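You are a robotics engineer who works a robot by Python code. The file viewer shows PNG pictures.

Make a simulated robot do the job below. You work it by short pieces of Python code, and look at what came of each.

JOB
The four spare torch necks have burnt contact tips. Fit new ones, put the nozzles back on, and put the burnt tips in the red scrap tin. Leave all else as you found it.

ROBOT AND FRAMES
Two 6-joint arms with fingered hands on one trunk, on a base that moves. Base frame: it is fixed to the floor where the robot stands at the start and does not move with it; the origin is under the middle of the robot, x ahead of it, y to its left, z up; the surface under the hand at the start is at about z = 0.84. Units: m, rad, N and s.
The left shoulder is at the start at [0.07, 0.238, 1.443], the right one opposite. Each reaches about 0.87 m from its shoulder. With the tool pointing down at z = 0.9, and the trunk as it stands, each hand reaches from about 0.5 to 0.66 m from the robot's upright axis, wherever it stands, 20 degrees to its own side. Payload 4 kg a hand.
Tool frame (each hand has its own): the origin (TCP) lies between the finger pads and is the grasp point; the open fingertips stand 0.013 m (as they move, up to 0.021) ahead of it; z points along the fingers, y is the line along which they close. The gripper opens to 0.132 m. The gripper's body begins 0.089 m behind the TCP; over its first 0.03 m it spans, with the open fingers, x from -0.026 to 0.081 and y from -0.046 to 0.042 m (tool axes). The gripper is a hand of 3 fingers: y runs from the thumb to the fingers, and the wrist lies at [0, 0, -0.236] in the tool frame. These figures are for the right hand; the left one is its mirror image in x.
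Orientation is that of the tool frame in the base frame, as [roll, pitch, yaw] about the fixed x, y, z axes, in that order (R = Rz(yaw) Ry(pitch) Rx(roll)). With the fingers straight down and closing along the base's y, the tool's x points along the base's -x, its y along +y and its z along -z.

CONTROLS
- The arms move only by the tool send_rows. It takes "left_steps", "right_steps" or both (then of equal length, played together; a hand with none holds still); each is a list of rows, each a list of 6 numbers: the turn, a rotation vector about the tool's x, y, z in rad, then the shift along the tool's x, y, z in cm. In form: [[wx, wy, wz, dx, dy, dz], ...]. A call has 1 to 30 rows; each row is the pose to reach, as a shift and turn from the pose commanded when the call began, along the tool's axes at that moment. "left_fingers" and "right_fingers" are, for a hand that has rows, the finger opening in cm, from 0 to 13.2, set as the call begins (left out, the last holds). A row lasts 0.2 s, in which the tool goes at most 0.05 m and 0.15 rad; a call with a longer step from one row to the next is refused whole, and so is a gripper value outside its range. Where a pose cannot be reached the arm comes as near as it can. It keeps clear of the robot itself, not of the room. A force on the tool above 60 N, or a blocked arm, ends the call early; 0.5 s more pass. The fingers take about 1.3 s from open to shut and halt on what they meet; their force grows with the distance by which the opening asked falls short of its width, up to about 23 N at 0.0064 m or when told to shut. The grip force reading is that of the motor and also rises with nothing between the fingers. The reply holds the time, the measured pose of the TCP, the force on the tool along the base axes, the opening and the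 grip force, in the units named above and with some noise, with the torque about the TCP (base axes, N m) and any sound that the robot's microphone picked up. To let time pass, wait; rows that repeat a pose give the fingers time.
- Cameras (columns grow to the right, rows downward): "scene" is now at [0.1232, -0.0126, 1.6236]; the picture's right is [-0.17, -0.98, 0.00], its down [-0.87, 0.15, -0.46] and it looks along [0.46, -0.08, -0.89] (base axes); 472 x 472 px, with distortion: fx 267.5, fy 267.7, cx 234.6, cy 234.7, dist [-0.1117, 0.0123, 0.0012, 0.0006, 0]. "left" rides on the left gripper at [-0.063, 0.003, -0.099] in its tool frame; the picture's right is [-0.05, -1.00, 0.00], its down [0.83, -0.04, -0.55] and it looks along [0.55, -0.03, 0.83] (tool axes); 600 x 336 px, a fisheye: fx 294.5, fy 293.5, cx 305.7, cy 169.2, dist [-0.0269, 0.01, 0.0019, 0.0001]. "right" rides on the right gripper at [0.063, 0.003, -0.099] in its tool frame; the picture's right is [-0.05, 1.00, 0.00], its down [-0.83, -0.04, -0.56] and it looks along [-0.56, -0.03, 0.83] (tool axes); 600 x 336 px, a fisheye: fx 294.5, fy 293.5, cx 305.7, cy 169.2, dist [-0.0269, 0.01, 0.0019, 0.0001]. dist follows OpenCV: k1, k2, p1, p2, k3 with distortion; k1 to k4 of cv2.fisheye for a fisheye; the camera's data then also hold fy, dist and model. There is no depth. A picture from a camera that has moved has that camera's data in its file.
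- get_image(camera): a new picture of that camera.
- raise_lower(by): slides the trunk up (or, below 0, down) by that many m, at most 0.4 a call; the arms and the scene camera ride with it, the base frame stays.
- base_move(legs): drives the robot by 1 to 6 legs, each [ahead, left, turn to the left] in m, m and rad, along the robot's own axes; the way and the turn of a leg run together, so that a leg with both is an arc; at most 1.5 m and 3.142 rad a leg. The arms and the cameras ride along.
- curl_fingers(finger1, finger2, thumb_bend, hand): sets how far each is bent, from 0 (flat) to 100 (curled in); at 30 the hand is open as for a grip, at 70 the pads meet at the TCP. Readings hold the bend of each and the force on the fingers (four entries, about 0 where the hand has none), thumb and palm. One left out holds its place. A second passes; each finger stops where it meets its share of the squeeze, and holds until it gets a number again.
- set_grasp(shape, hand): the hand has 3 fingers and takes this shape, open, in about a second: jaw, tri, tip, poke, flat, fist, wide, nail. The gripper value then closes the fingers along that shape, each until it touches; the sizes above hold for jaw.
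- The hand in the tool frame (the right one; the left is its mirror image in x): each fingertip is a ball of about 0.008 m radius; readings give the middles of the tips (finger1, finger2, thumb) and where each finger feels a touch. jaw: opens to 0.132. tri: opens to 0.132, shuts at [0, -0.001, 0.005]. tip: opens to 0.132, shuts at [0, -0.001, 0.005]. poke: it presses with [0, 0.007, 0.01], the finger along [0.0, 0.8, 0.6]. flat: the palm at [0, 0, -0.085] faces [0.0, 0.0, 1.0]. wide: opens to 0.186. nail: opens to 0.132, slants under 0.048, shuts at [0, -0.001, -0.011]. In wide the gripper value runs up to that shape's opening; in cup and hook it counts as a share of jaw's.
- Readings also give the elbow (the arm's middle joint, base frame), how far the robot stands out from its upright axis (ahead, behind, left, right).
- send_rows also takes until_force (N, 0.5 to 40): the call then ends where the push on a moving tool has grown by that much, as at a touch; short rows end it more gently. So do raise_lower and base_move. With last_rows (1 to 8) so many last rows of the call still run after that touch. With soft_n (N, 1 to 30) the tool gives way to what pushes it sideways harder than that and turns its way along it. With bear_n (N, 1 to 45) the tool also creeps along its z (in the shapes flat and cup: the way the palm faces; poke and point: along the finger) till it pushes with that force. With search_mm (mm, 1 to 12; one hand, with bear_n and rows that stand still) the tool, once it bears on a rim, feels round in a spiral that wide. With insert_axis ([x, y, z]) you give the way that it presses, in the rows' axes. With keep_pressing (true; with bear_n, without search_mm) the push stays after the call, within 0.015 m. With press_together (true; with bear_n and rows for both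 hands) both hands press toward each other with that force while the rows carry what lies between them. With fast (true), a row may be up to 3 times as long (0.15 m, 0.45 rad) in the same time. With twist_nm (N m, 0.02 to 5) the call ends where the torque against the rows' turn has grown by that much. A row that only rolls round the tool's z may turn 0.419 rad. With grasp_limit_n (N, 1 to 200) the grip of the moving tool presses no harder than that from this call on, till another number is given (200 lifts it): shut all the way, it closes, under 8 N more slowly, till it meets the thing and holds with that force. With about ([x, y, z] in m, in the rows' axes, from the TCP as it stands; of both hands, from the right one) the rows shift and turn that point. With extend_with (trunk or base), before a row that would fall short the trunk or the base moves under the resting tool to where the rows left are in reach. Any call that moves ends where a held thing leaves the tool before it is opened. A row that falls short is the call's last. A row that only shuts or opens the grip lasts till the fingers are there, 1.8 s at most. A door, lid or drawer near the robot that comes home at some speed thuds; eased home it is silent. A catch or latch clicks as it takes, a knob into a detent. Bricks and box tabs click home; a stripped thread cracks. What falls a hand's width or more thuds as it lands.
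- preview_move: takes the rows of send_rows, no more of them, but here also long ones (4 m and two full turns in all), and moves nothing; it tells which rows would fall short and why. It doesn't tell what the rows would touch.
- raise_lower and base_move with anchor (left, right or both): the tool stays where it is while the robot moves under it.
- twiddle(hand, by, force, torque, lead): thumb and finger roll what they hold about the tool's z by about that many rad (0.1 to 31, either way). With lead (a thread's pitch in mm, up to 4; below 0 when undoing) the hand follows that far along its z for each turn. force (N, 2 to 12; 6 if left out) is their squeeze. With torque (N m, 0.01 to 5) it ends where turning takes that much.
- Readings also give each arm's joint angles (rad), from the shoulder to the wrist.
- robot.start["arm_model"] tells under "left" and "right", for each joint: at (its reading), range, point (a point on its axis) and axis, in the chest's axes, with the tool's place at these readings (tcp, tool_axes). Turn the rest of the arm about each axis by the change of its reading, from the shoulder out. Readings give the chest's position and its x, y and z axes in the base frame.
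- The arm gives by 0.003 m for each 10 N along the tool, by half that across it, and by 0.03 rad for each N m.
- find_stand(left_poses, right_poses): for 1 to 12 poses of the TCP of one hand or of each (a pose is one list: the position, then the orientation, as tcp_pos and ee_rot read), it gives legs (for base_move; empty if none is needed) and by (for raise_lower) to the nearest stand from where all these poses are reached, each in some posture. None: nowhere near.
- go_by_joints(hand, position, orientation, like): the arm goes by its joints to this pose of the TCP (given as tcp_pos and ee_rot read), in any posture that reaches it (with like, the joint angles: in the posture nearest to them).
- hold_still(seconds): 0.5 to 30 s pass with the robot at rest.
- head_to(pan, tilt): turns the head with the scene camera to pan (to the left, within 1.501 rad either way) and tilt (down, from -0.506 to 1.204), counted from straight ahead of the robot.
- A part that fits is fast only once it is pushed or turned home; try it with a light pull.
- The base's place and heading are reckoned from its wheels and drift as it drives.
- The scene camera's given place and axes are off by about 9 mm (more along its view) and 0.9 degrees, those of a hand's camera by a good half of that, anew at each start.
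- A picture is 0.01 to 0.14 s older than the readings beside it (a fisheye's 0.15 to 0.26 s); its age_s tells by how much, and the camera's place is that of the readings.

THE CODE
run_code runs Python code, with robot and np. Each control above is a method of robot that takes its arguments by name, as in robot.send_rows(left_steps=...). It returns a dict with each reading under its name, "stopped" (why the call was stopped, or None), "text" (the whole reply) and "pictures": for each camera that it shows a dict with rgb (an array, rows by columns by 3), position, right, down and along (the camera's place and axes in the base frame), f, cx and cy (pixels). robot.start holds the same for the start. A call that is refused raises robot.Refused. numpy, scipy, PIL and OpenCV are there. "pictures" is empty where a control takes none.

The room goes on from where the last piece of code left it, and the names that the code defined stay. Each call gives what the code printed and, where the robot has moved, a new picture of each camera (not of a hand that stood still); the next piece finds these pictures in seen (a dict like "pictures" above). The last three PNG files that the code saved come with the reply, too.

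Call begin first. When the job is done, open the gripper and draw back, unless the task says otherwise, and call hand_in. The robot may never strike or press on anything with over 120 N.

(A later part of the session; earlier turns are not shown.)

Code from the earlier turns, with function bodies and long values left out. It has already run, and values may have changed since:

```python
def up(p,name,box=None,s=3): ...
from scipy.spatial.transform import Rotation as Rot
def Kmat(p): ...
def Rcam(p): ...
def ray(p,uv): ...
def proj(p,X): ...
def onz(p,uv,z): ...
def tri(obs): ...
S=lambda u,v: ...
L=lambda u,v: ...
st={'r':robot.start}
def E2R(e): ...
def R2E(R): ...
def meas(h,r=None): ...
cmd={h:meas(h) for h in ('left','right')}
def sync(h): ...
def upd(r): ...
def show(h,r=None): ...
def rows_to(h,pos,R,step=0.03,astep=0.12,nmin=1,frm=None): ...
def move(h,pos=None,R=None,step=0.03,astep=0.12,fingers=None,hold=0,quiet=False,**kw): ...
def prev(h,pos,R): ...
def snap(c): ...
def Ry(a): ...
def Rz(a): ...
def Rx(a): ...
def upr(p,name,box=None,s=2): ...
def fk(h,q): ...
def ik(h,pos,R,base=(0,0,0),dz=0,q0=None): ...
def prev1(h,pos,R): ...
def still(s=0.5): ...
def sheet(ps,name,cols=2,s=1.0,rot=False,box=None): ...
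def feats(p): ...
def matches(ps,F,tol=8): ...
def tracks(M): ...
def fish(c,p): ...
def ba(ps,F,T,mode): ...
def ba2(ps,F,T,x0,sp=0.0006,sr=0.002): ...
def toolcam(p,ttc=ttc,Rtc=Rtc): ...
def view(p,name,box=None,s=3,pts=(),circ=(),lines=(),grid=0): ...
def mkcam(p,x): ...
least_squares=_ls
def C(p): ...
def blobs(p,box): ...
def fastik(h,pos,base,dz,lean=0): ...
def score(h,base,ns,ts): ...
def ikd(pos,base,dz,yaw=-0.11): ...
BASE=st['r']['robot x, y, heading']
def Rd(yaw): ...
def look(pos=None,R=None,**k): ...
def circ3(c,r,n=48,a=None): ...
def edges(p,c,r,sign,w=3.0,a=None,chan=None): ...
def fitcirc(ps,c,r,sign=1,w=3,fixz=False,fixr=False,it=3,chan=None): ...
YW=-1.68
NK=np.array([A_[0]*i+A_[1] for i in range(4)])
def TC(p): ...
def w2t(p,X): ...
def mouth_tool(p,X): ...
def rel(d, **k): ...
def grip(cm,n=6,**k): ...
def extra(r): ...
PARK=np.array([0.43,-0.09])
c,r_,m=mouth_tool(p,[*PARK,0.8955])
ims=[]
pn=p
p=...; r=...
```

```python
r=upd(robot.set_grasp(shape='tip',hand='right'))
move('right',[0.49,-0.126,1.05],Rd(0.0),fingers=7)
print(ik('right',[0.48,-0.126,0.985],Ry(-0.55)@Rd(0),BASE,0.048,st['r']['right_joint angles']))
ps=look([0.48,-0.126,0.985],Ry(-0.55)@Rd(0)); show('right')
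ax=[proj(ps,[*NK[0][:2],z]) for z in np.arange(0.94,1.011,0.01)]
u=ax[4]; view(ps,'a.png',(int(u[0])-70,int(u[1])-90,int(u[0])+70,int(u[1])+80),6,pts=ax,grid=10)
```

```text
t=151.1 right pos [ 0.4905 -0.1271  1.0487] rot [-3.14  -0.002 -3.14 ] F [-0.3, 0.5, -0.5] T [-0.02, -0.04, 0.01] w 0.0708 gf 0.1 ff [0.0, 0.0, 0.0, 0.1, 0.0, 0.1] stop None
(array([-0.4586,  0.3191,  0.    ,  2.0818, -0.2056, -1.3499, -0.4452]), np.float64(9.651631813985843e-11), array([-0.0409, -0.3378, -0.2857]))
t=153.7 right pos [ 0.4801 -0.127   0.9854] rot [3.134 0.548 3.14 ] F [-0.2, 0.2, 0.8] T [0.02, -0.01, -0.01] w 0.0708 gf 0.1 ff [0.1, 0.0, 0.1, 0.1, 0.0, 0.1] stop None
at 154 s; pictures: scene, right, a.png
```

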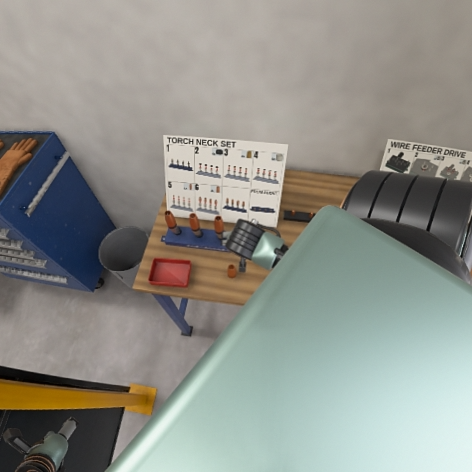

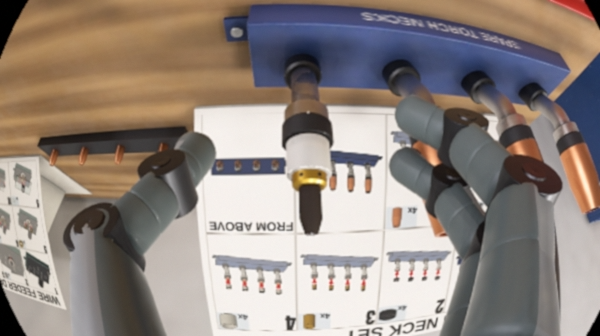

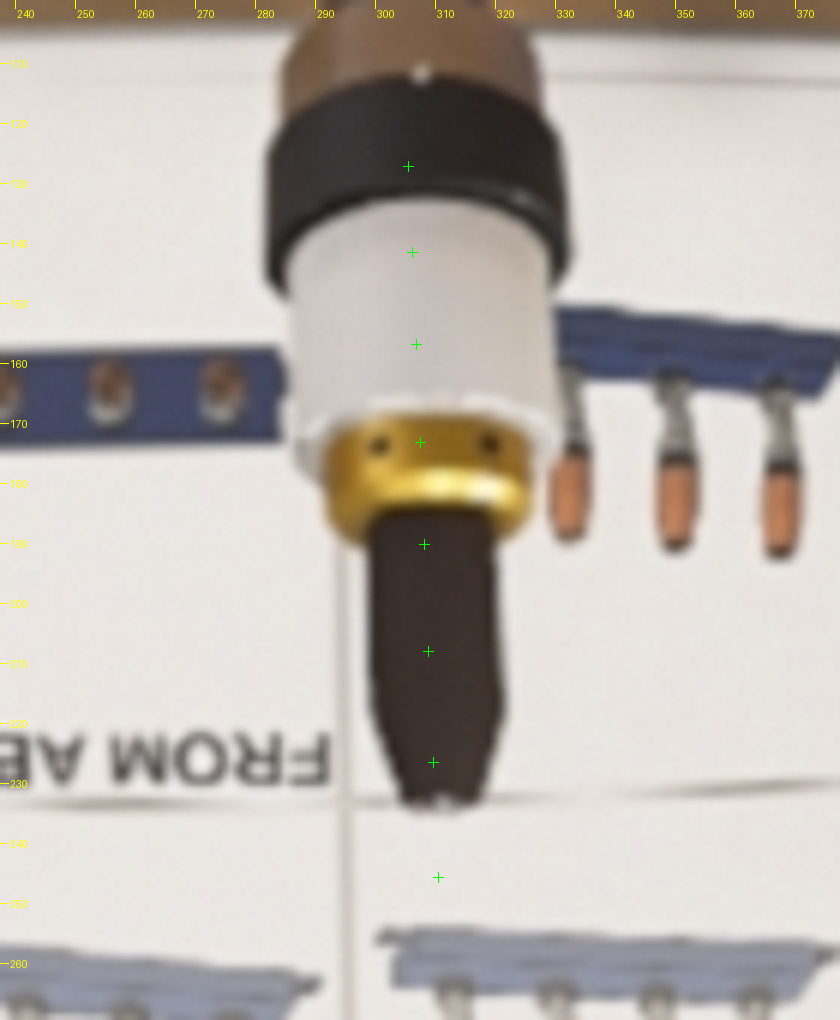

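```python
def fitrings(p,xy,z0,rings,w=4,it=3,name=None,freez=False):
    # p: camera in the tool frame; z0: tool z of world height 0; rings: (world z, r, a0, a1, sign, chan); angle 0 = toward camera (+x)
    x=np.array([xy[0],xy[1],0.]); 
    for k in range(it):
        data=[]
        for z,r_,a0,a1,sg,ch in rings:
            a=np.radians(np.linspace(a0,a1,max(6,int(abs(a1-a0)/6))))
            e=edges(p,[x[0],x[1],z0-z+x[2]],r_,sg,w if k==0 else 2.5,a=a,chan=ch)
            if len(e): data.append((z0-z,r_,e,np.array([ray(p,u)[1] for u in e])))
        o=np.array(p['position'])
        def f(x): return np.r_[np.concatenate([np.linalg.norm((o+d*((z+x[2]-o[2])/d[:,2])[:,None])[:,:2]-x[:2],axis=1)-r_ for z,r_,e,d in data])*1000,x[2]*(0.1 if freez else 1e5)]
        s=least_squares(f,x,loss='cauchy',f_scale=0.25,x_scale=0.001); x=s.x
    if name:
        u=proj(p,[x[0],x[1],z0-rings[0][0]]); b=(int(u[0])-50,int(u[1])-50,int(u[0])+50,int(u[1])+60)
        view(p,name,b,8,pts=[],lines=[proj(p,circ3([x[0],x[1],z0-z+x[2]],r_,a=np.radians(np.linspace(a0,a1,30)))) for z,r_,a0,a1,sg,ch in rings],grid=10)
    return x,np.median(abs(s.fun)),len(s.fun)
BL=(0,0,1)
RN=[(0.951,0.012,-65,65,-1,BL),(0.972,0.009,-70,70,1,BL),(0.972,0.012,80,130,-1,BL),(0.972,0.012,-130,-80,-1,BL)]
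def neck_tool(p,i,name=None,rings=None,**k):
    g=w2t(p,[*NK[i][:2],0.965]); return fitrings(TC(p),g[:2],g[2]+0.965,rings or RN,name=name,**k)
print(neck_tool(pn,0))
move('right',[0.49,-0.126,1.04],Rd(0.0),quiet=True)
move('right',[*NK[0][:2],1.025],Rd(YW),fingers=2.6)
p=look(); print(neck_tool(p,0,'a.png'),neck_tool(p,0,freez=True)); show('right')
```

```text
(array([ 0.0021, -0.0008, -0.    ]), np.float64(0.22812521441308714), 61)
t=158.7 right pos [ 0.535  -0.1279  1.0235] rot [-3.136 -0.002  1.463] F [0.0, 0.2, -0.8] T [-0.02, 0.01, 0.01] w 0.026 gf 0.2 ff [0.0, 0.1, 0.0, 0.0, 0.0, 0.0] stop None
(array([ 0.0013, -0.0017, -0.    ]), np.float64(0.22561289367952972), 61) (array([ 0.0019, -0.0017, -0.0029]), np.float64(0.22871932918501653), 61)
t=159.3 right pos [ 0.5348 -0.1252  1.0248] rot [-3.134  0.     1.461] F [0.0, 0.5, 0.4] T [-0.03, 0.03, 0.0] w 0.026 gf 0.0 ff [0.0, 0.0, 0.1, 0.0, 0.0, 0.1] stop None
at 159 s; pictures: scene, right, a.png
```

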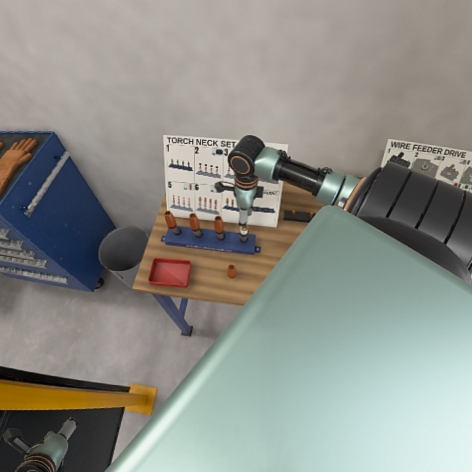

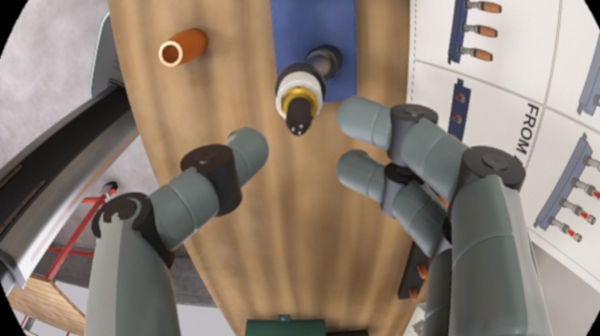

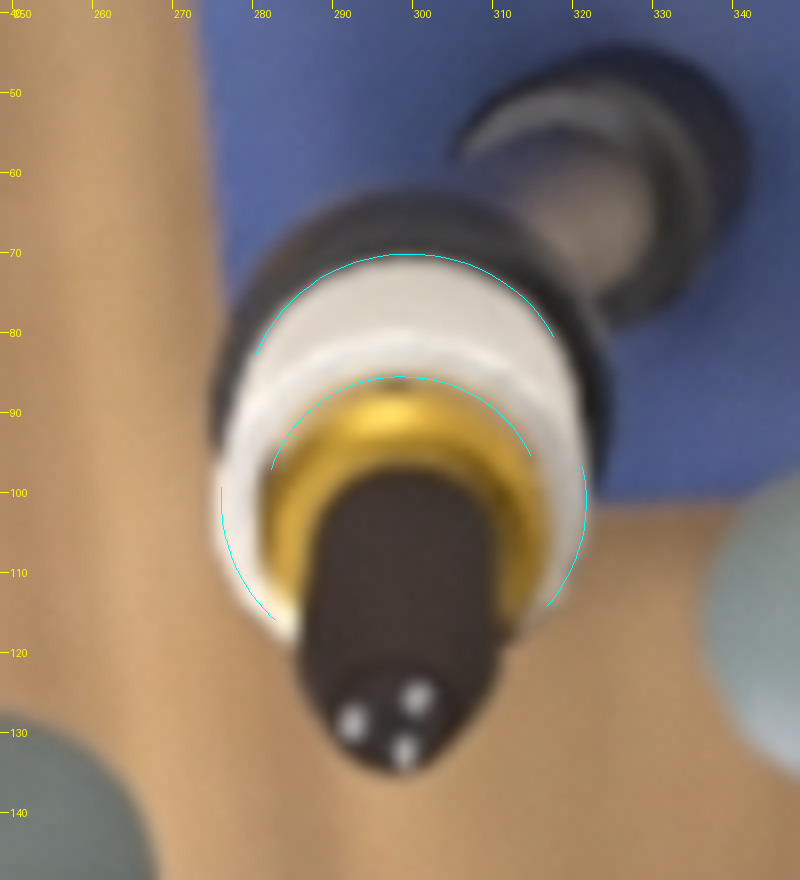

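```python
RN=[(0.951,0.012,-65,65,-1,BL),(0.9715,0.0092,-70,70,1,BL),(0.971,0.0123,80,130,-1,BL),(0.971,0.0123,-130,-80,-1,BL)]
def goto(pos,R,tol=0.0012,**k):
    move('right',pos,R,quiet=True,**k)
    for i in range(2):
        still(0.5); pm,Rm=meas('right')
        if np.linalg.norm(pm-pos)<tol and np.linalg.norm(Rot.from_matrix(Rm.T@R).as_rotvec())<0.005: break
        sync('right'); move('right',pos,R,quiet=True)
def servo(fn,target,n=4,tol=0.0004):
    for k in range(n+1):
        p=look(); x=fn(p); d=np.array(x[:2])-target
        print('  servo',np.round(d*1000,2),p['tool'][0])
        if np.hypot(*d)<tol or k==n: break
        assert np.hypot(*d)<0.008
        rel([d[0],d[1],0],quiet=True)
    return p
goto(np.array([*NK[0][:2],1.02]),Rd(YW))
p=servo(lambda p:neck_tool(p,0)[0],[0,0.002])
rel([0,0,meas('right')[0][2]-0.9945],step=0.006,until_force=3)
p=look(); print(neck_tool(p,0,'a.png')); show('right')
r=grip(0,8,grasp_limit_n=10); extra(r)
p=look(); up(p,'b.png',(150,30,450,250),4)
```

```text
servo [ 0.65 -1.8 ] [ 0.5309 -0.1256  1.0198]
  servo [-0.17 -0.82] [ 0.5301 -0.1248  1.0189]
  servo [0.33 0.49] [ 0.5293 -0.126   1.0189]
  servo [0.27 0.55] [ 0.5293 -0.1259  1.0189]
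  servo [-0.16 -0.55] [ 0.5297 -0.1251  1.0187]
t=168.9 right pos [ 0.5307 -0.1244  0.9948] rot [ 3.14  -0.001  1.463] F [-0.6, -0.1, 0.4] T [0.03, 0.01, -0.02] w 0.026 gf 0.1 ff [0.0, 0.0, 0.0, 0.1, 0.1, 0.0] stop None
(array([-0.0006,  0.0012, -0.    ]), np.float64(0.1623422026799078), 58)
t=169.5 right pos [ 0.5307 -0.1246  0.995 ] rot [ 3.14  -0.001  1.463] F [-1.1, -0.9, -0.5] T [0.0, 0.0, 0.01] w 0.026 gf 0.1 ff [0.0, 0.0, 0.0, 0.1, 0.0, 0.1] stop None
t=172.1 right pos [ 0.5304 -0.1244  0.9947] rot [ 3.14  -0.001  1.463] F [-1.6, 0.9, -0.3] T [-0.02, 0.02, 0.01] w 0.0028 gf 6.7 ff [1.3, 4.1, 0.1, 0.1, 5.5, 0.0] stop None
  tips [[0.0112, 0.0054, 0.0028], [-0.0115, 0.0088, 0.005], [-0.0006, -0.0105, 0.0032]] [72.0, 70.0, 69.0]
  > right_mean force: [-0.69, -0.03, 0.05]
  > right_touch: [[0.0046, 0.0036, 0.0026], [-0.0071, 0.0051, 0.0046], [-0.0006, -0.0032, 0.0044]]
at 173 s; pictures: scene, right, a.png, b.png
```

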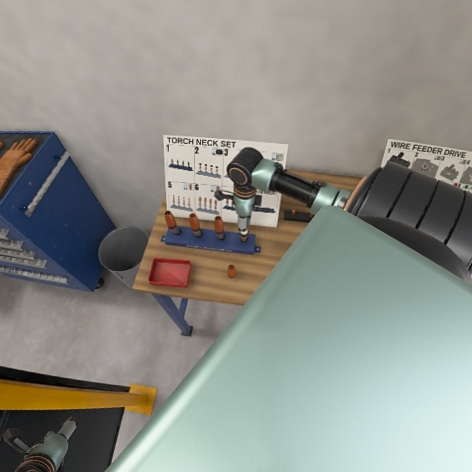

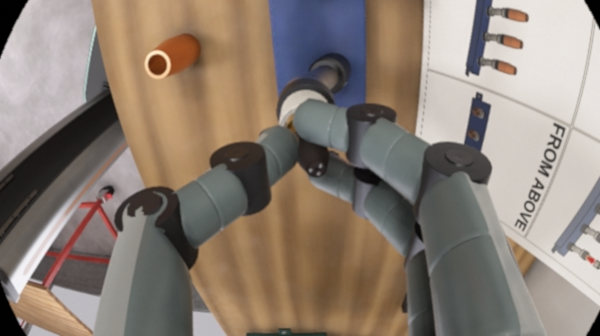

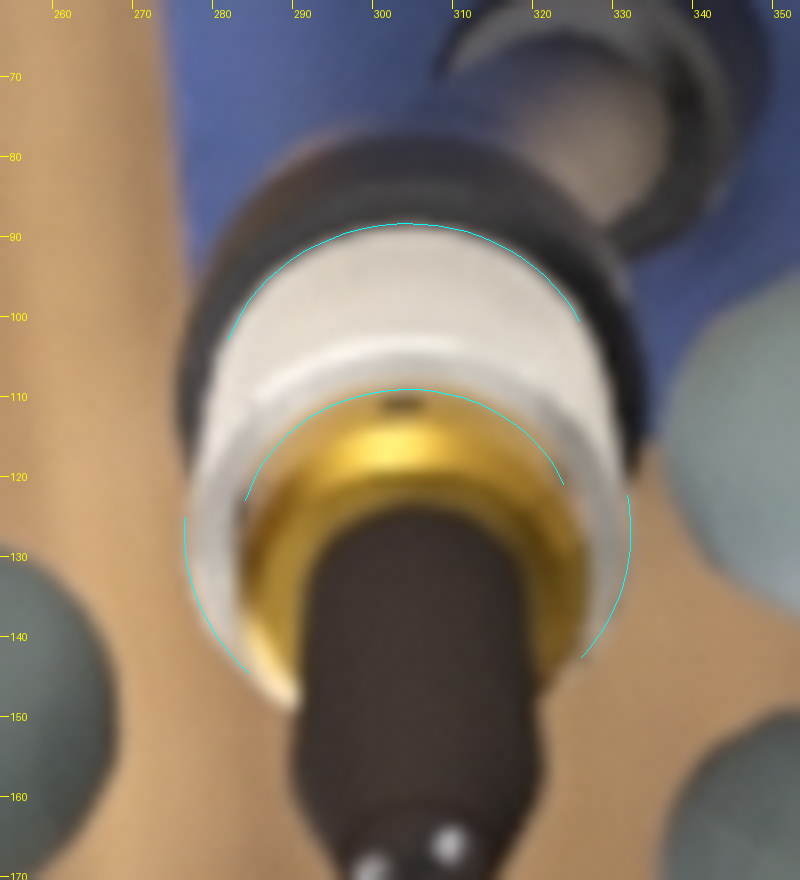

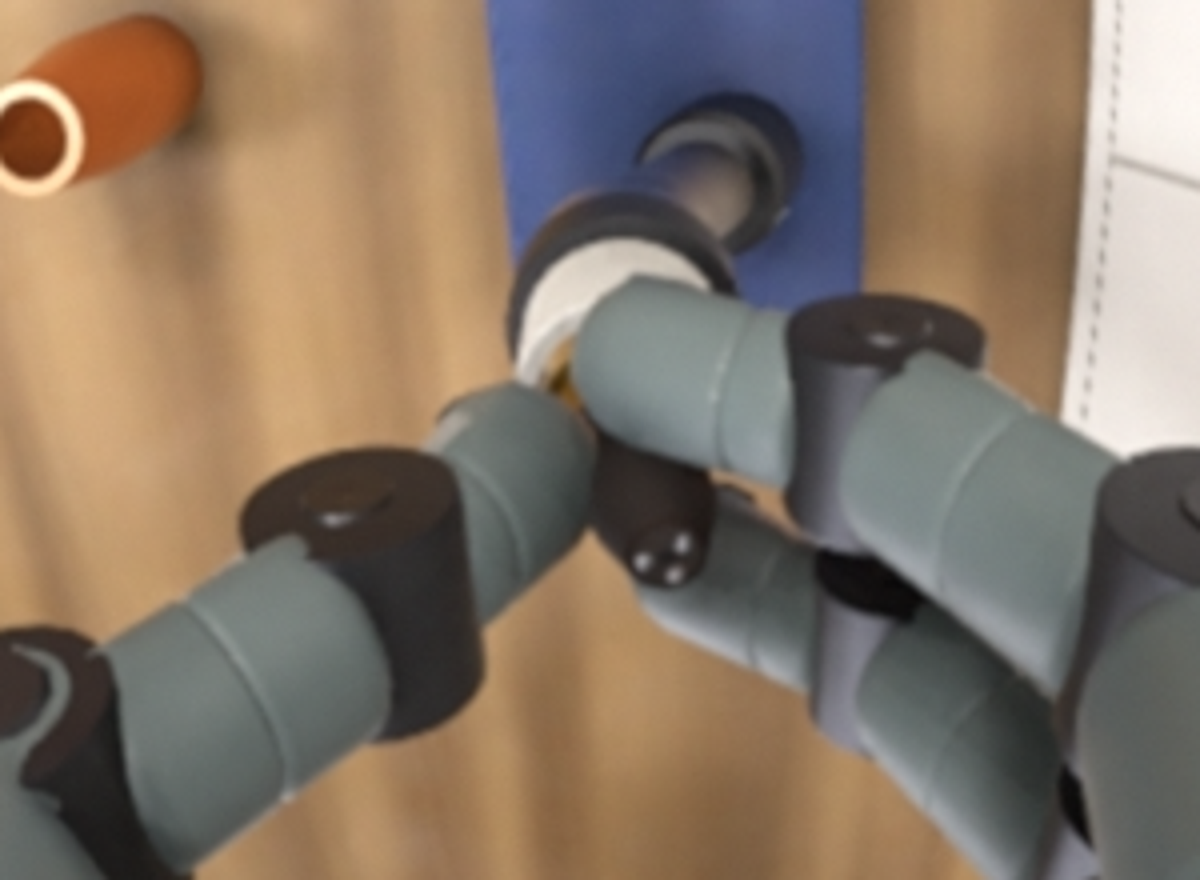

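```python
rel([0.0003,-0.002,0],hold=3)
r=grip(0,5,grasp_limit_n=14); extra(r)
p=look(); print(neck_tool(p,0,rings=RN[:1])); up(p,'a.png',(230,50,390,200),6)
r=rel([0,0,-0.003],step=0.001,until_force=5,hold=3); extra(r)
p=look(); show('right'); print(st['r']['right_fingertips']); up(p,'b.png',(230,50,390,200),6)
```

```text
t=173.6 right pos [ 0.5299 -0.1255  0.9943] rot [ 3.139 -0.001  1.463] F [0.7, -0.3, 0.0] T [0.01, -0.03, -0.03] w 0.002 gf 6.7 ff [1.4, 5.2, 0.1, 0.1, 4.8, 0.1] stop None
t=174.7 right pos [ 0.5288 -0.1244  0.9948] rot [3.14  0.001 1.463] F [0.0, -1.7, 0.2] T [0.0, 0.02, 0.0] w 0.001 gf 9.8 ff [2.3, 7.0, 0.2, 0.0, 6.7, 0.1] stop None
  tips [[0.0119, 0.0033, 0.0026], [-0.012, 0.0094, 0.0065], [-0.0006, -0.0076, 0.0029]] [72.0, 69.0, 70.0]
  > right_mean force: [-0.08, -0.84, 0.08]
  > right_touch: [[0.0063, 0.0042, 0.002], [-0.0071, 0.0068, 0.005], [-0.0007, -0.0018, 0.0037]]
(array([-0.0009,  0.0031, -0.    ]), np.float64(0.062257661517337894), 22)
t=176.9 right pos [ 0.5281 -0.1246  0.9987] rot [ 3.139 -0.001  1.463] F [1.0, 0.1, -0.3] T [-0.01, 0.0, 0.03] w 0.0012 gf 10.4 ff [2.7, 7.0, 0.0, 0.0, 6.1, 0.0] stop None
  > right_mean force: [0.44, -0.69, -0.72]
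  > right_touch: [[0.0044, 0.0051, 0.0021], [-0.0059, 0.0071, 0.0046], [0.0002, -0.001, 0.0039]]
t=177.5 right pos [ 0.528  -0.1246  0.9987] rot [ 3.14  -0.001  1.463] F [1.2, -0.9, -1.3] T [-0.01, -0.02, -0.04] w 0.0012 gf 9.9 ff [2.9, 7.1, 0.0, 0.0, 6.1, 0.0] stop None
[[0.0119, 0.0033, 0.0026], [-0.012, 0.0094, 0.0065], [-0.0006, -0.0076, 0.0029]]
at 178 s; pictures: scene, right, a.png, b.png
```

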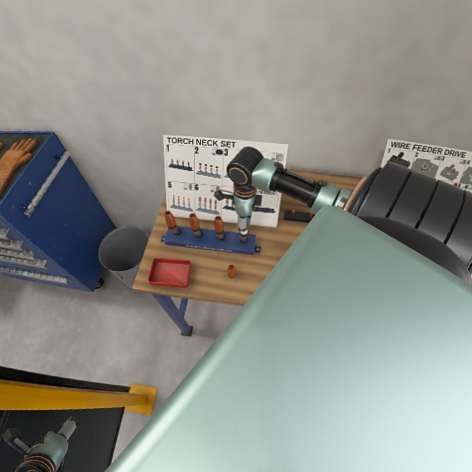

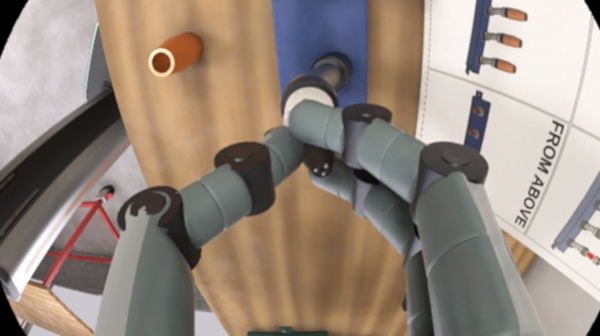

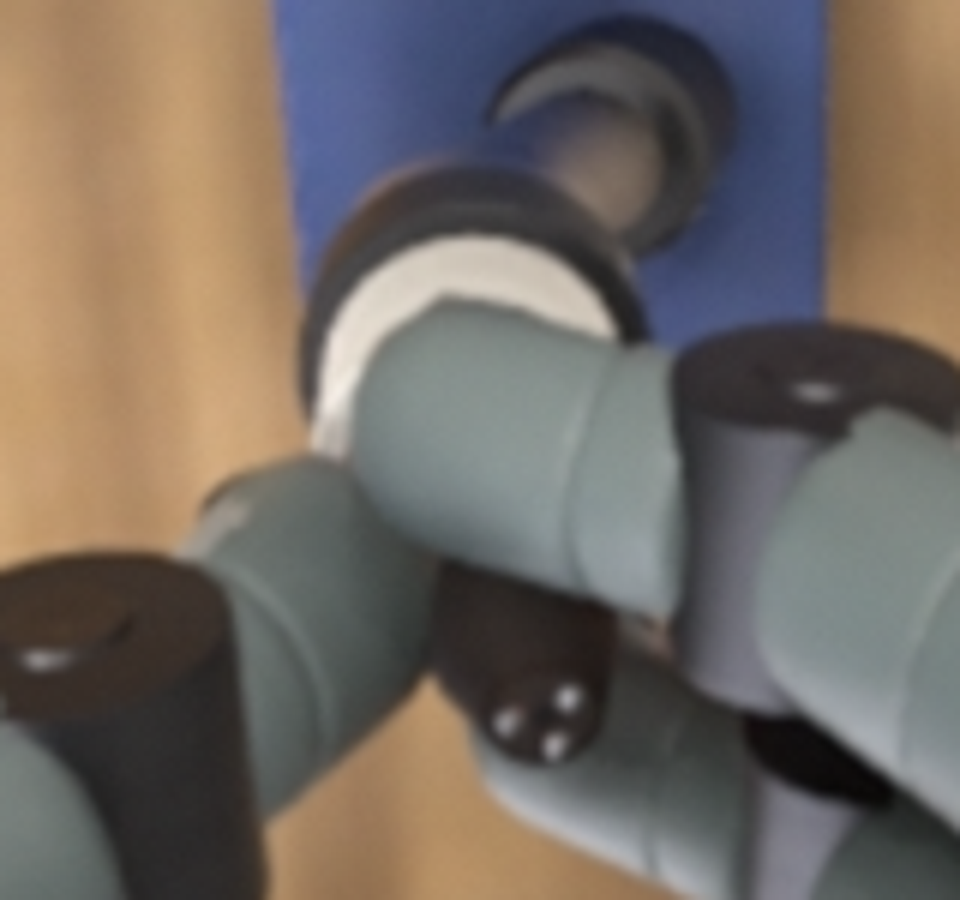

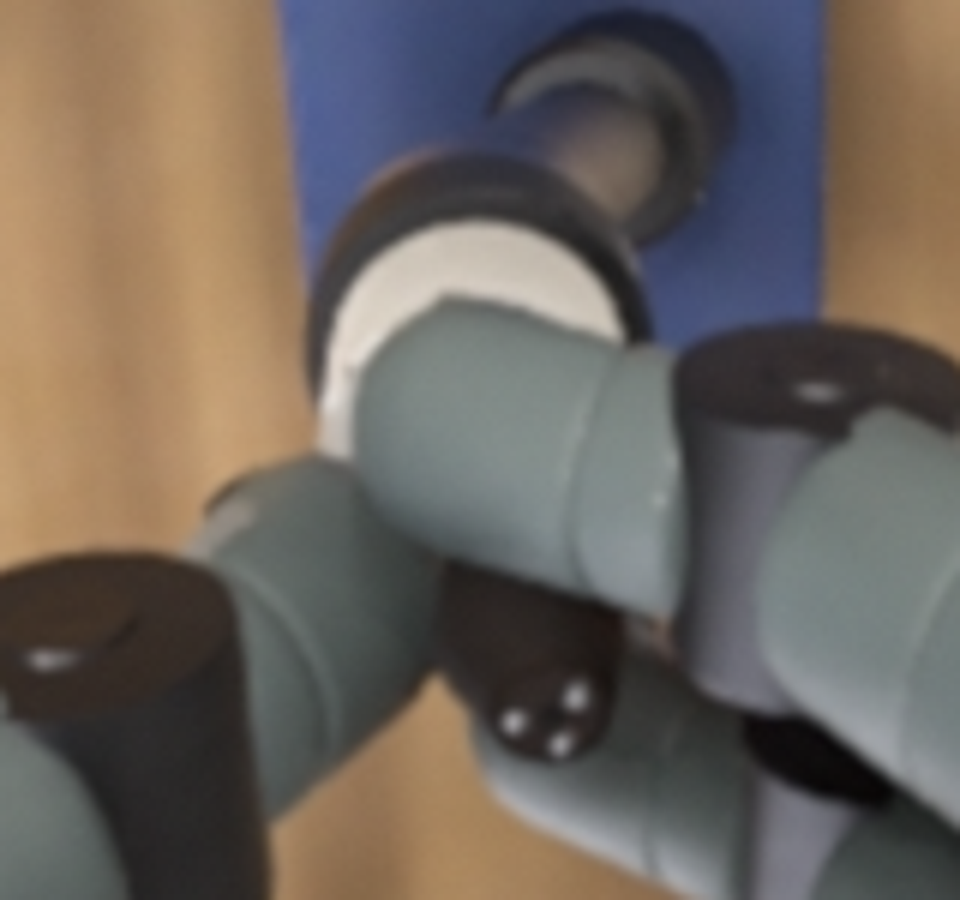

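```python
r=rel([0,0,-0.012],step=0.002,until_force=5,hold=2); extra(r)
p=look(); up(p,'a.png',(230,50,390,200),6)
if not r['stopped']:
    r=rel([0,0,-0.025],step=0.004,until_force=4,hold=2); extra(r)
    p=look(); up(p,'b.png',(230,40,390,200),6); print(st['r']['right_fingertips'])
```

```text
t=179.5 right pos [ 0.5288 -0.1245  1.0084] rot [ 3.14  -0.001  1.463] F [0.3, -0.2, -0.3] T [0.01, -0.02, -0.03] w 0.001 gf 9.7 ff [4.2, 6.6, 0.0, 0.1, 6.0, 0.0] stop None
  > right_mean force: [-0.34, -0.11, -0.09]
  > right_touch: [[0.006, 0.0053, 0.0013], [-0.006, 0.006, 0.0052], [0.0, -0.001, 0.0033]]
t=182.4 right pos [ 0.5279 -0.1251  1.0337] rot [ 3.14  -0.001  1.463] F [-0.5, 0.0, 0.0] T [0.01, 0.01, -0.01] w 0.001 gf 9.5 ff [4.3, 6.5, 0.1, 0.0, 6.0, 0.0] stop None
  > right_mean force: [0.07, -0.42, -0.2]
  > right_touch: [[0.0054, 0.0046, 0.0024], [-0.0064, 0.0065, 0.005], [0.0007, -0.0019, 0.0039]]
[[0.0119, 0.0033, 0.0026], [-0.0118, 0.0078, 0.0047], [-0.0002, -0.0077, 0.0028]]
at 183 s; pictures: scene, right, a.png, b.png
```

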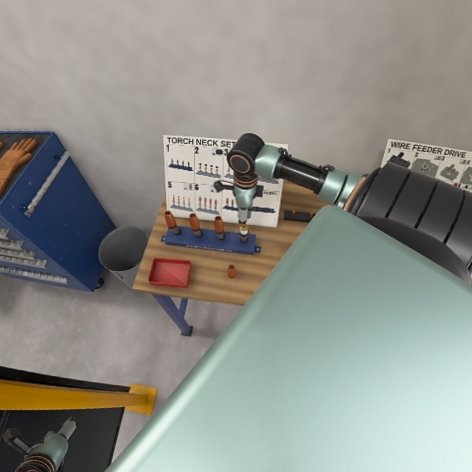

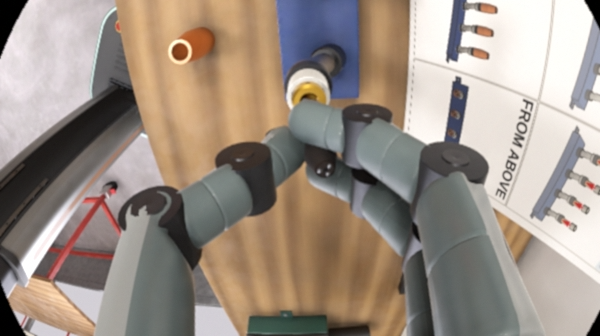

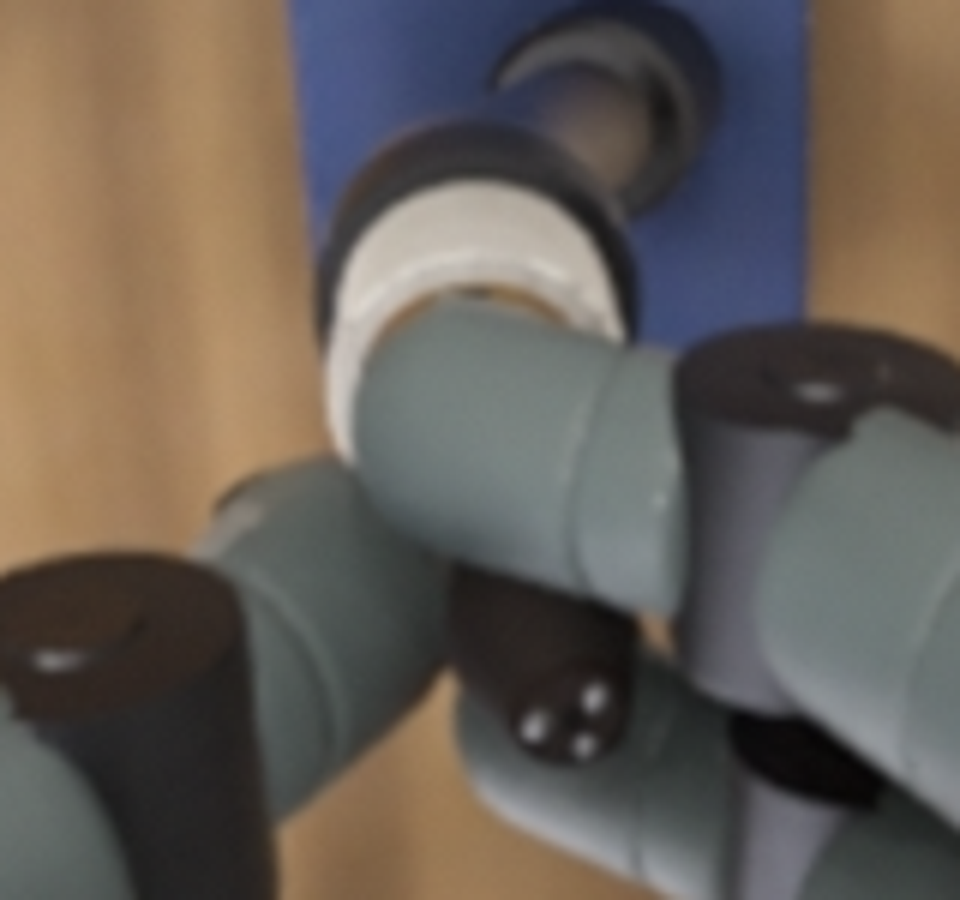

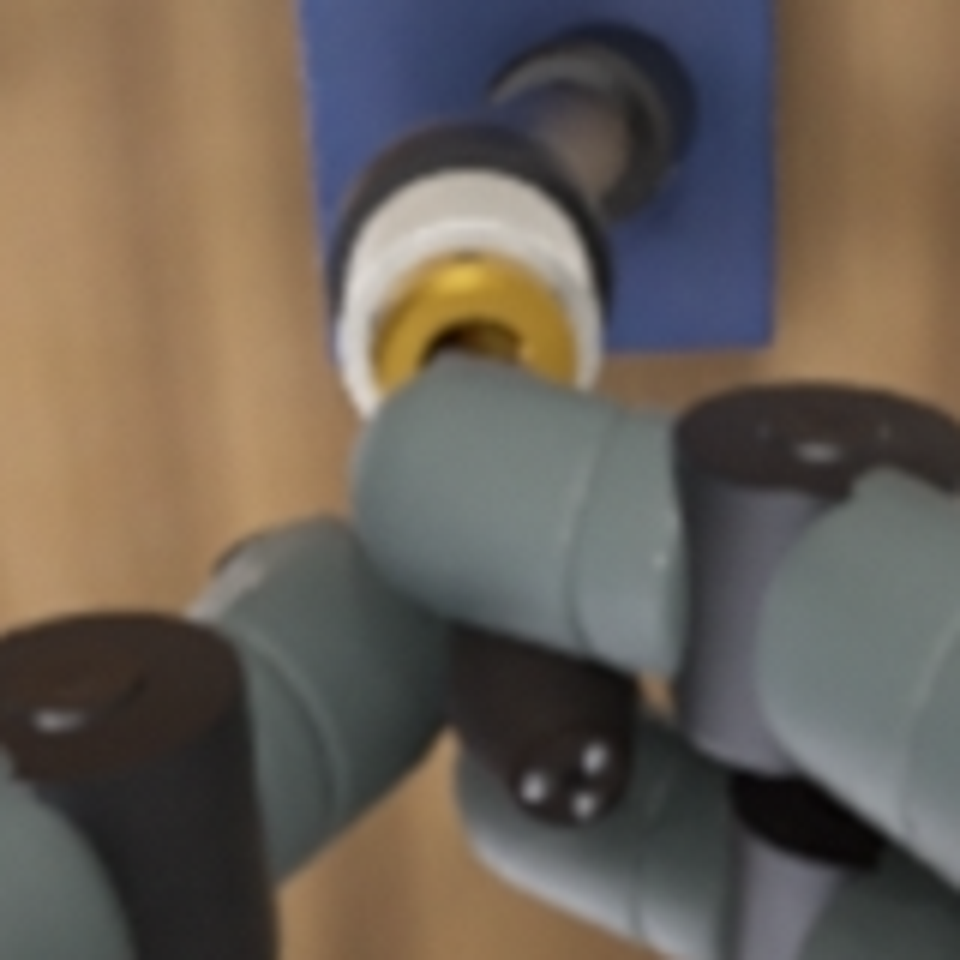

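```python
def check(h,pts):
    p0,R0_=cmd[h]; rows=[]
    for pos,R in pts:
        rows.append([float(x) for x in list(Rot.from_matrix(R0_.T@R).as_rotvec())+list(R0_.T@(np.array(pos)-p0)*100)])
    t=robot.preview_move(**{h+'_steps':rows})['text'].split('\n')[0]; return t
path=[([0.47,-0.11,1.035],Rd(YW)),([0.445,-0.03,0.97],Rd(YW)),([0.43,0.085,0.94],Rd(YW))]
t=check('right',path+[([0.43,0.085,0.875],Rd(YW))]); print(t)
assert 'every' in t
for pos,R in path: move('right',pos,R)
p=look()
view(p,'a.png',None,2,pts=[proj(p,[0.43,0.085,0.842])],grid=50)
```

```text
every row is in reach
t=184.2 right pos [ 0.4704 -0.1097  1.0324] rot [ 3.139 -0.001  1.463] F [0.3, -0.4, -0.7] T [-0.02, 0.04, 0.01] w 0.001 gf 9.7 ff [4.4, 6.5, 0.0, 0.0, 6.0, 0.0] stop None
t=186.0 right pos [ 0.4437 -0.0306  0.9694] rot [ 3.139 -0.001  1.463] F [-0.5, -0.7, -0.2] T [0.0, 0.0, 0.01] w 0.0002 gf 9.8 ff [4.9, 7.2, 0.1, 0.0, 6.6, 0.0] stop None
t=187.4 right pos [0.431  0.085  0.9361] rot [3.139 0.001 1.463] F [-0.8, 0.0, 0.0] T [0.0, 0.02, 0.02] w 0.0002 gf 13.7 ff [8.2, 8.2, 0.0, 0.0, 8.4, 0.0] stop None
at 188 s; pictures: scene, right, a.png
```

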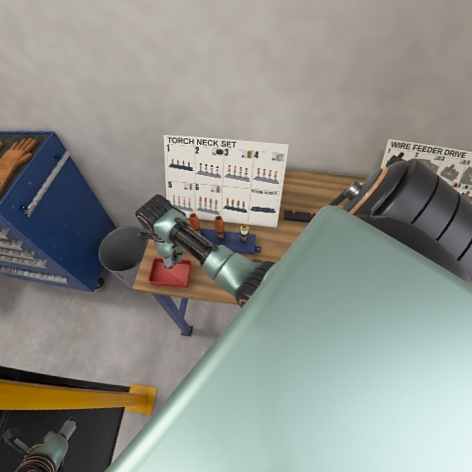

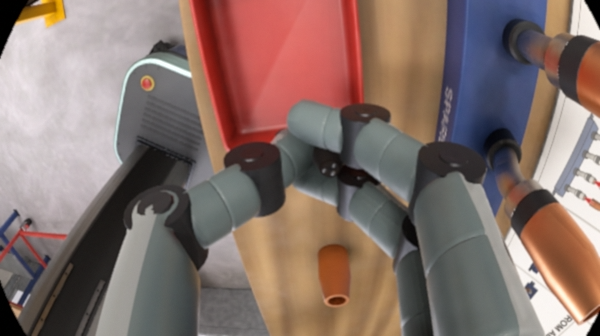

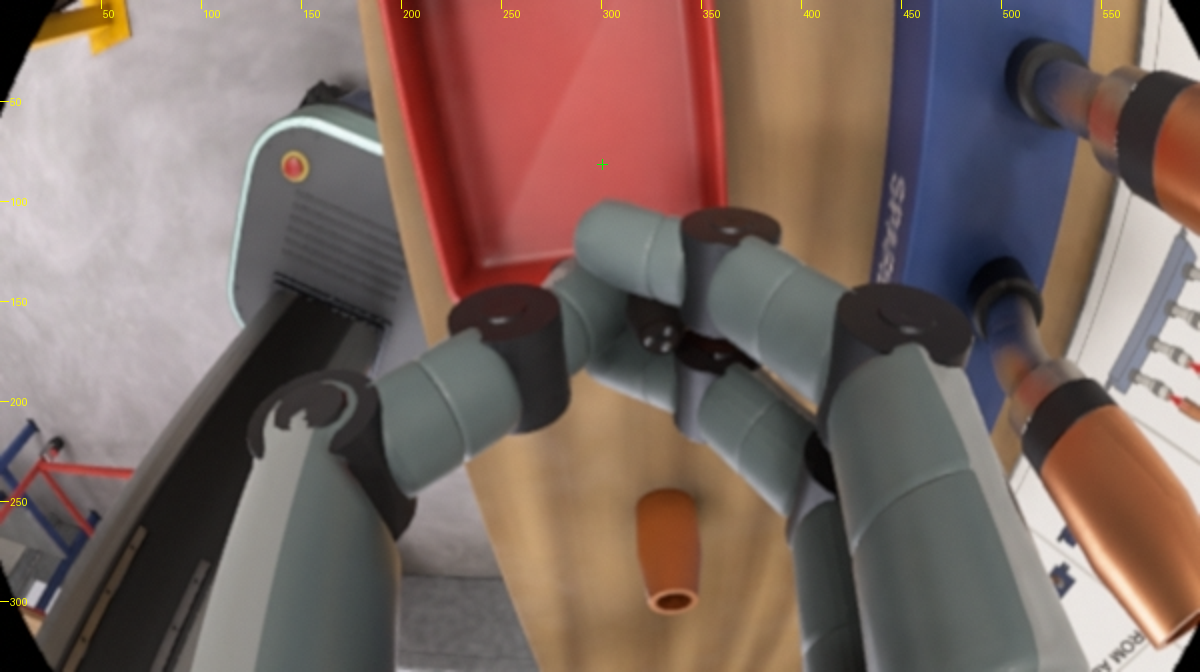

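```python
move('right',[0.425,0.10,0.90],Rd(YW))
r=move('right',[0.425,0.10,0.876],Rd(YW),step=0.004,until_force=3)
r=grip(3.0,7); extra(r)
p=look(); up(p,'a.png',None,2)
```

```text
t=188.8 right pos [0.4266 0.0992 0.8974] rot [3.14  0.    1.463] F [-0.8, -0.7, -0.1] T [-0.02, -0.02, -0.02] w 0.0002 gf 14.2 ff [8.1, 8.4, 0.0, 0.0, 8.7, 0.0] stop None
t=190.6 right pos [0.4249 0.1001 0.8746] rot [ 3.138 -0.002  1.463] F [-0.2, 0.4, -0.2] T [0.01, 0.03, 0.0] w 0.0002 gf 13.8 ff [8.2, 8.4, 0.0, 0.0, 8.7, 0.0] stop None
t=193.1 right pos [0.4251 0.1    0.8749] rot [ 3.137 -0.002  1.463] F [0.3, -0.6, 0.1] T [0.0, 0.0, -0.01] w 0.0281 gf 0.1 ff [6.1, 6.2, 0.0, 0.1, 0.0, 0.0] stop None
  tips [[0.0114, 0.0219, 0.0046], [-0.0119, 0.0224, 0.0067], [0.0006, -0.024, 0.0036]] [62.0, 61.0, 61.0]
  > right_mean force: [-0.17, 0.08, -0.35]
  > right_touch: [[0.0063, 0.0282, -0.0005], [-0.0061, 0.0284, -0.0004], -]
at 194 s; pictures: scene, right, a.png
```

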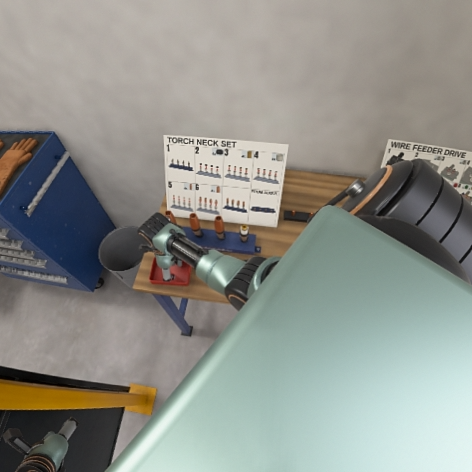

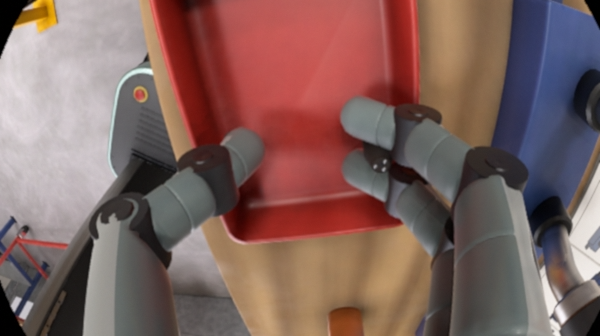

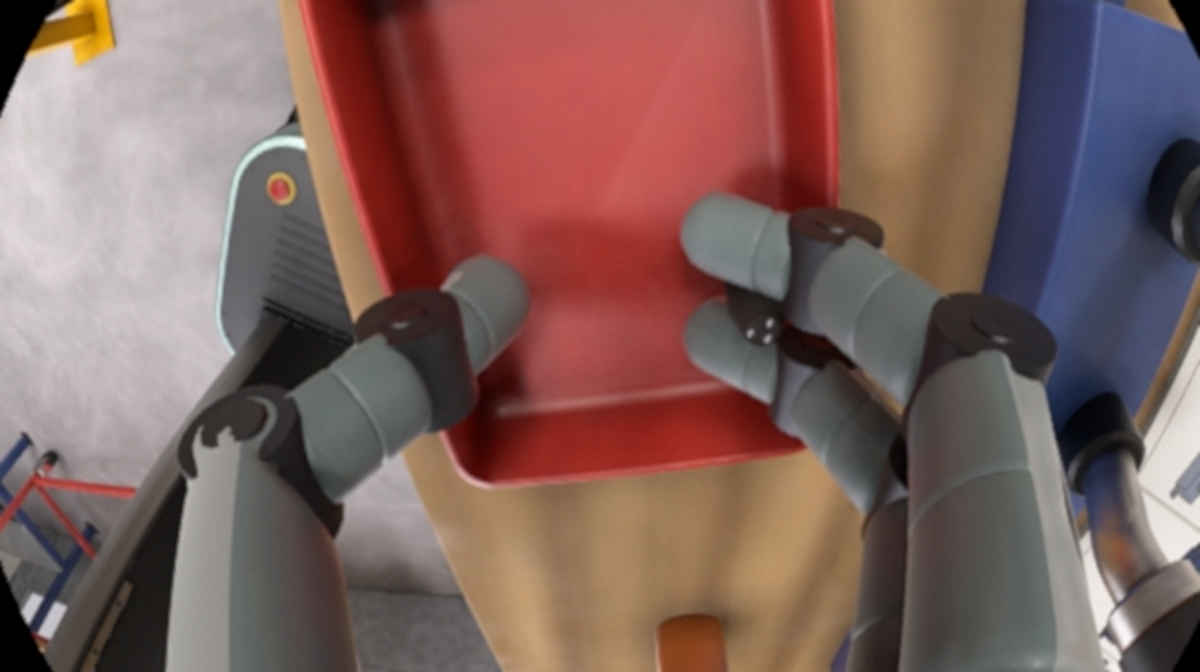

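```python
rel([0,-0.008,0],quiet=True)
r=upd(robot.curl_fingers(finger1=76,finger2=58,hand='right')); show('right'); print(r['right_fingertips'],r['right_bend']); extra(r)
p=look(); up(p,'a.png',None,2)
```

```text
t=195.8 right pos [0.4181 0.1021 0.8752] rot [ 3.137 -0.002  1.463] F [1.0, -0.4, -0.2] T [-0.02, 0.0, 0.01] w 0.0207 gf 1.6 ff [1.0, 1.1, 0.0, 0.0, 0.6, 0.0] stop None
[[0.012, 0.0099, 0.004], [-0.0115, 0.0236, 0.0038], [0.0006, -0.024, 0.0036]] [69.0, 61.0, 61.0]
  > right_mean force: [0.45, 0.12, -0.15]
  > right_touch: [[0.0059, 0.0211, -0.0016], [-0.0051, 0.0238, 0.0018], [-0.0007, -0.0337, 0.0043]]
at 197 s; pictures: scene, right, a.png
```

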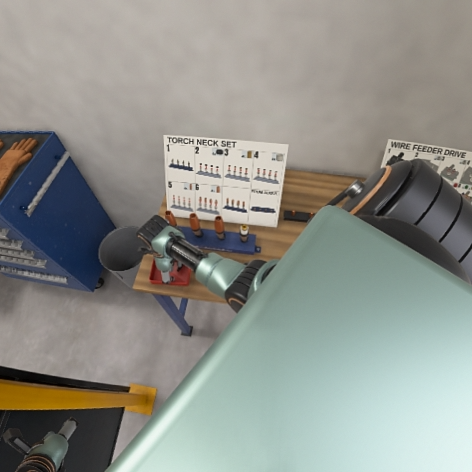

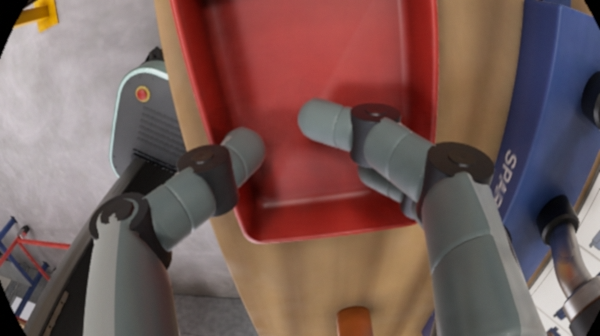

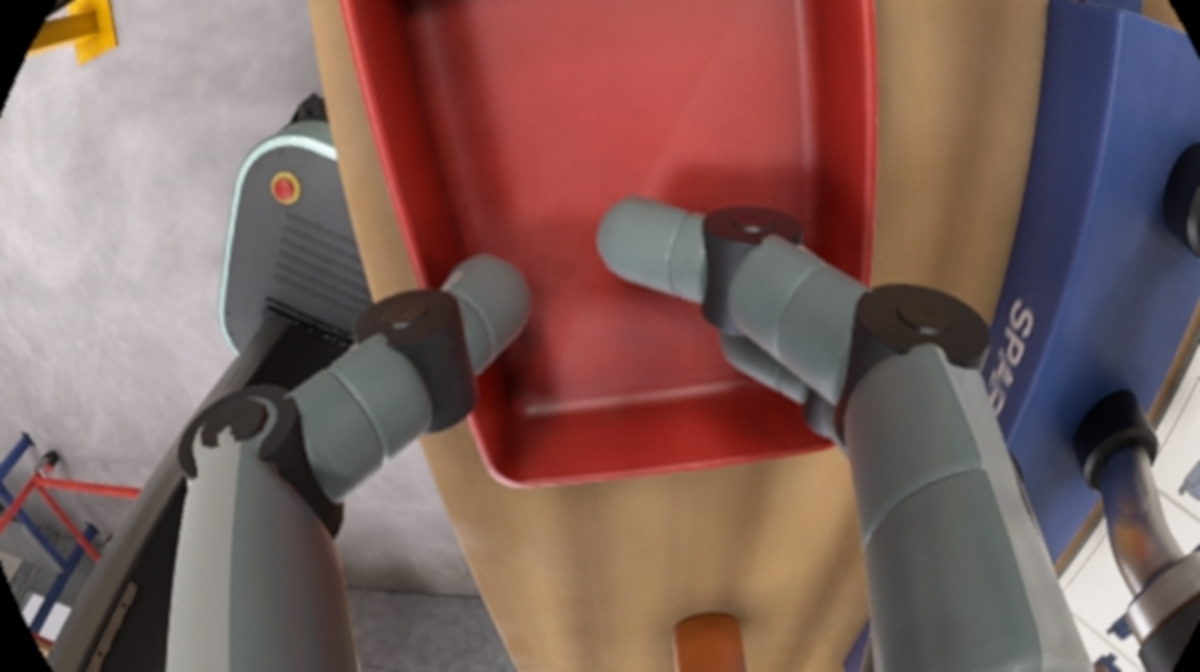

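```python
rel([0,0.006,0],hold=3); r=still(1); show('right'); print(r['right_fingertips'],r['right_bend']); extra(r)
p=look(); up(p,'a.png',None,2)
```

```text
t=197.7 right pos [0.4229 0.1006 0.8737] rot [ 3.137 -0.002  1.463] F [1.2, 0.8, -0.7] T [0.0, -0.01, 0.01] w 0.017 gf 0.2 ff [0.0, 0.0, 0.0, 0.1, 0.1, 0.0] stop None
t=198.7 right pos [0.4231 0.1007 0.8738] rot [ 3.137 -0.002  1.463] F [-0.5, -0.7, 0.1] T [-0.02, 0.0, -0.02] w 0.017 gf 0.1 ff [0.0, 0.0, 0.1, 0.1, 0.0, 0.1] stop None
[[0.0116, 0.0062, 0.0042], [-0.0111, 0.029, 0.0063], [0.0006, -0.024, 0.0036]] [71.0, 57.0, 61.0]
  > right_mean force: [-0.08, 0.05, 0.18]
at 199 s; pictures: scene, right, a.png
```

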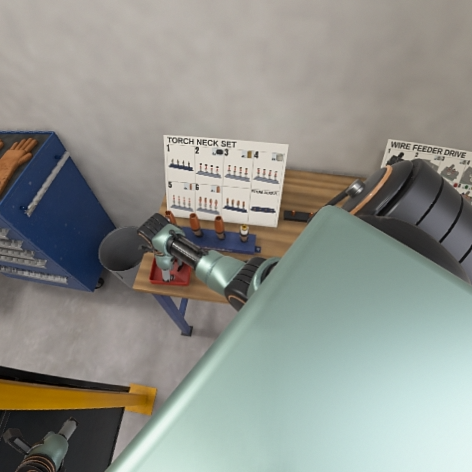

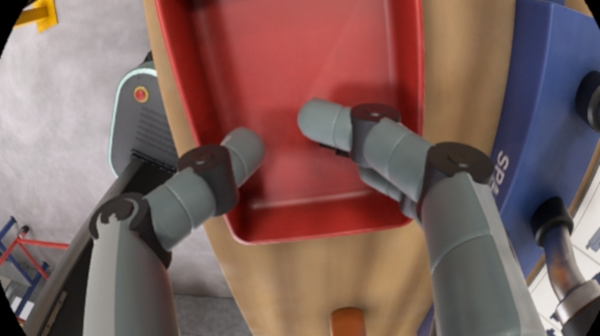

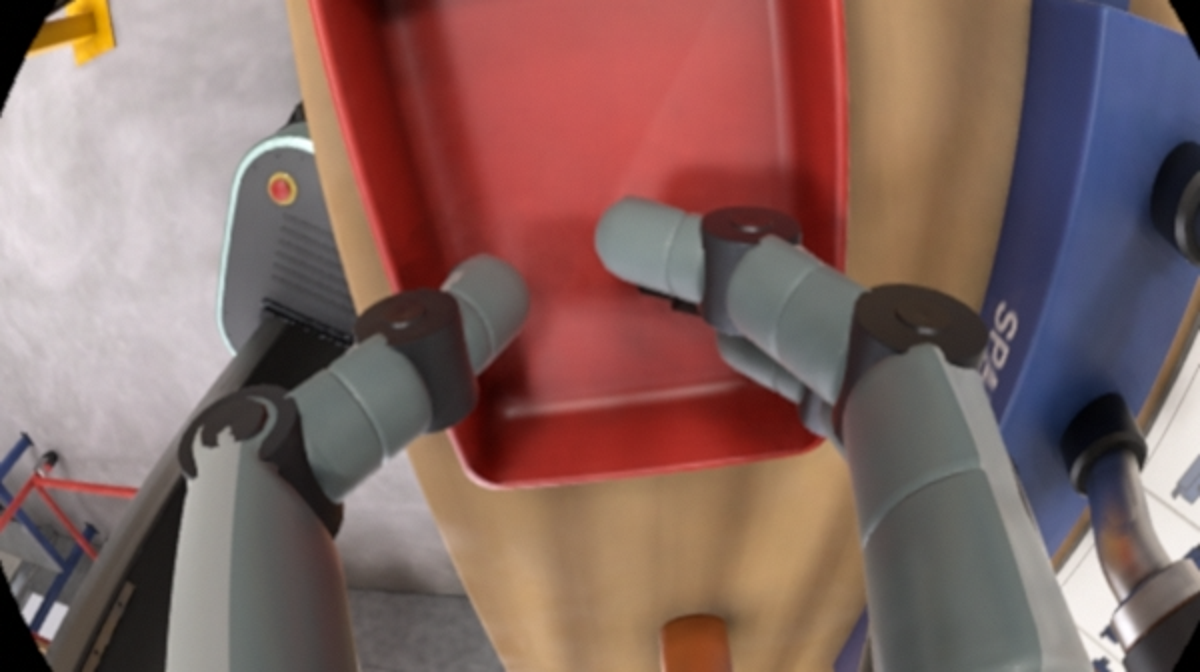

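```python
move('right',[0.43,0.09,0.905],Rd(YW),quiet=True)
r=grip(5,6)
p=look(); up(p,'a.png',None,2)
view(p,'b.png',(270,70,390,150),10,grid=10)
```

```text
t=202.1 right pos [0.4303 0.0907 0.9037] rot [ 3.137 -0.002  1.463] F [-0.3, -0.2, -0.3] T [-0.01, -0.01, -0.02] w 0.0491 gf 0.0 ff [0.0, 0.0, 0.0, 0.0, 0.0, 0.0] stop None
  tips [[0.012, 0.0319, 0.0062], [-0.0122, 0.0331, 0.006], [0.0006, -0.0338, 0.0042]] [55.0, 55.0, 55.0]
at 203 s; pictures: scene, right, a.png, b.png
```

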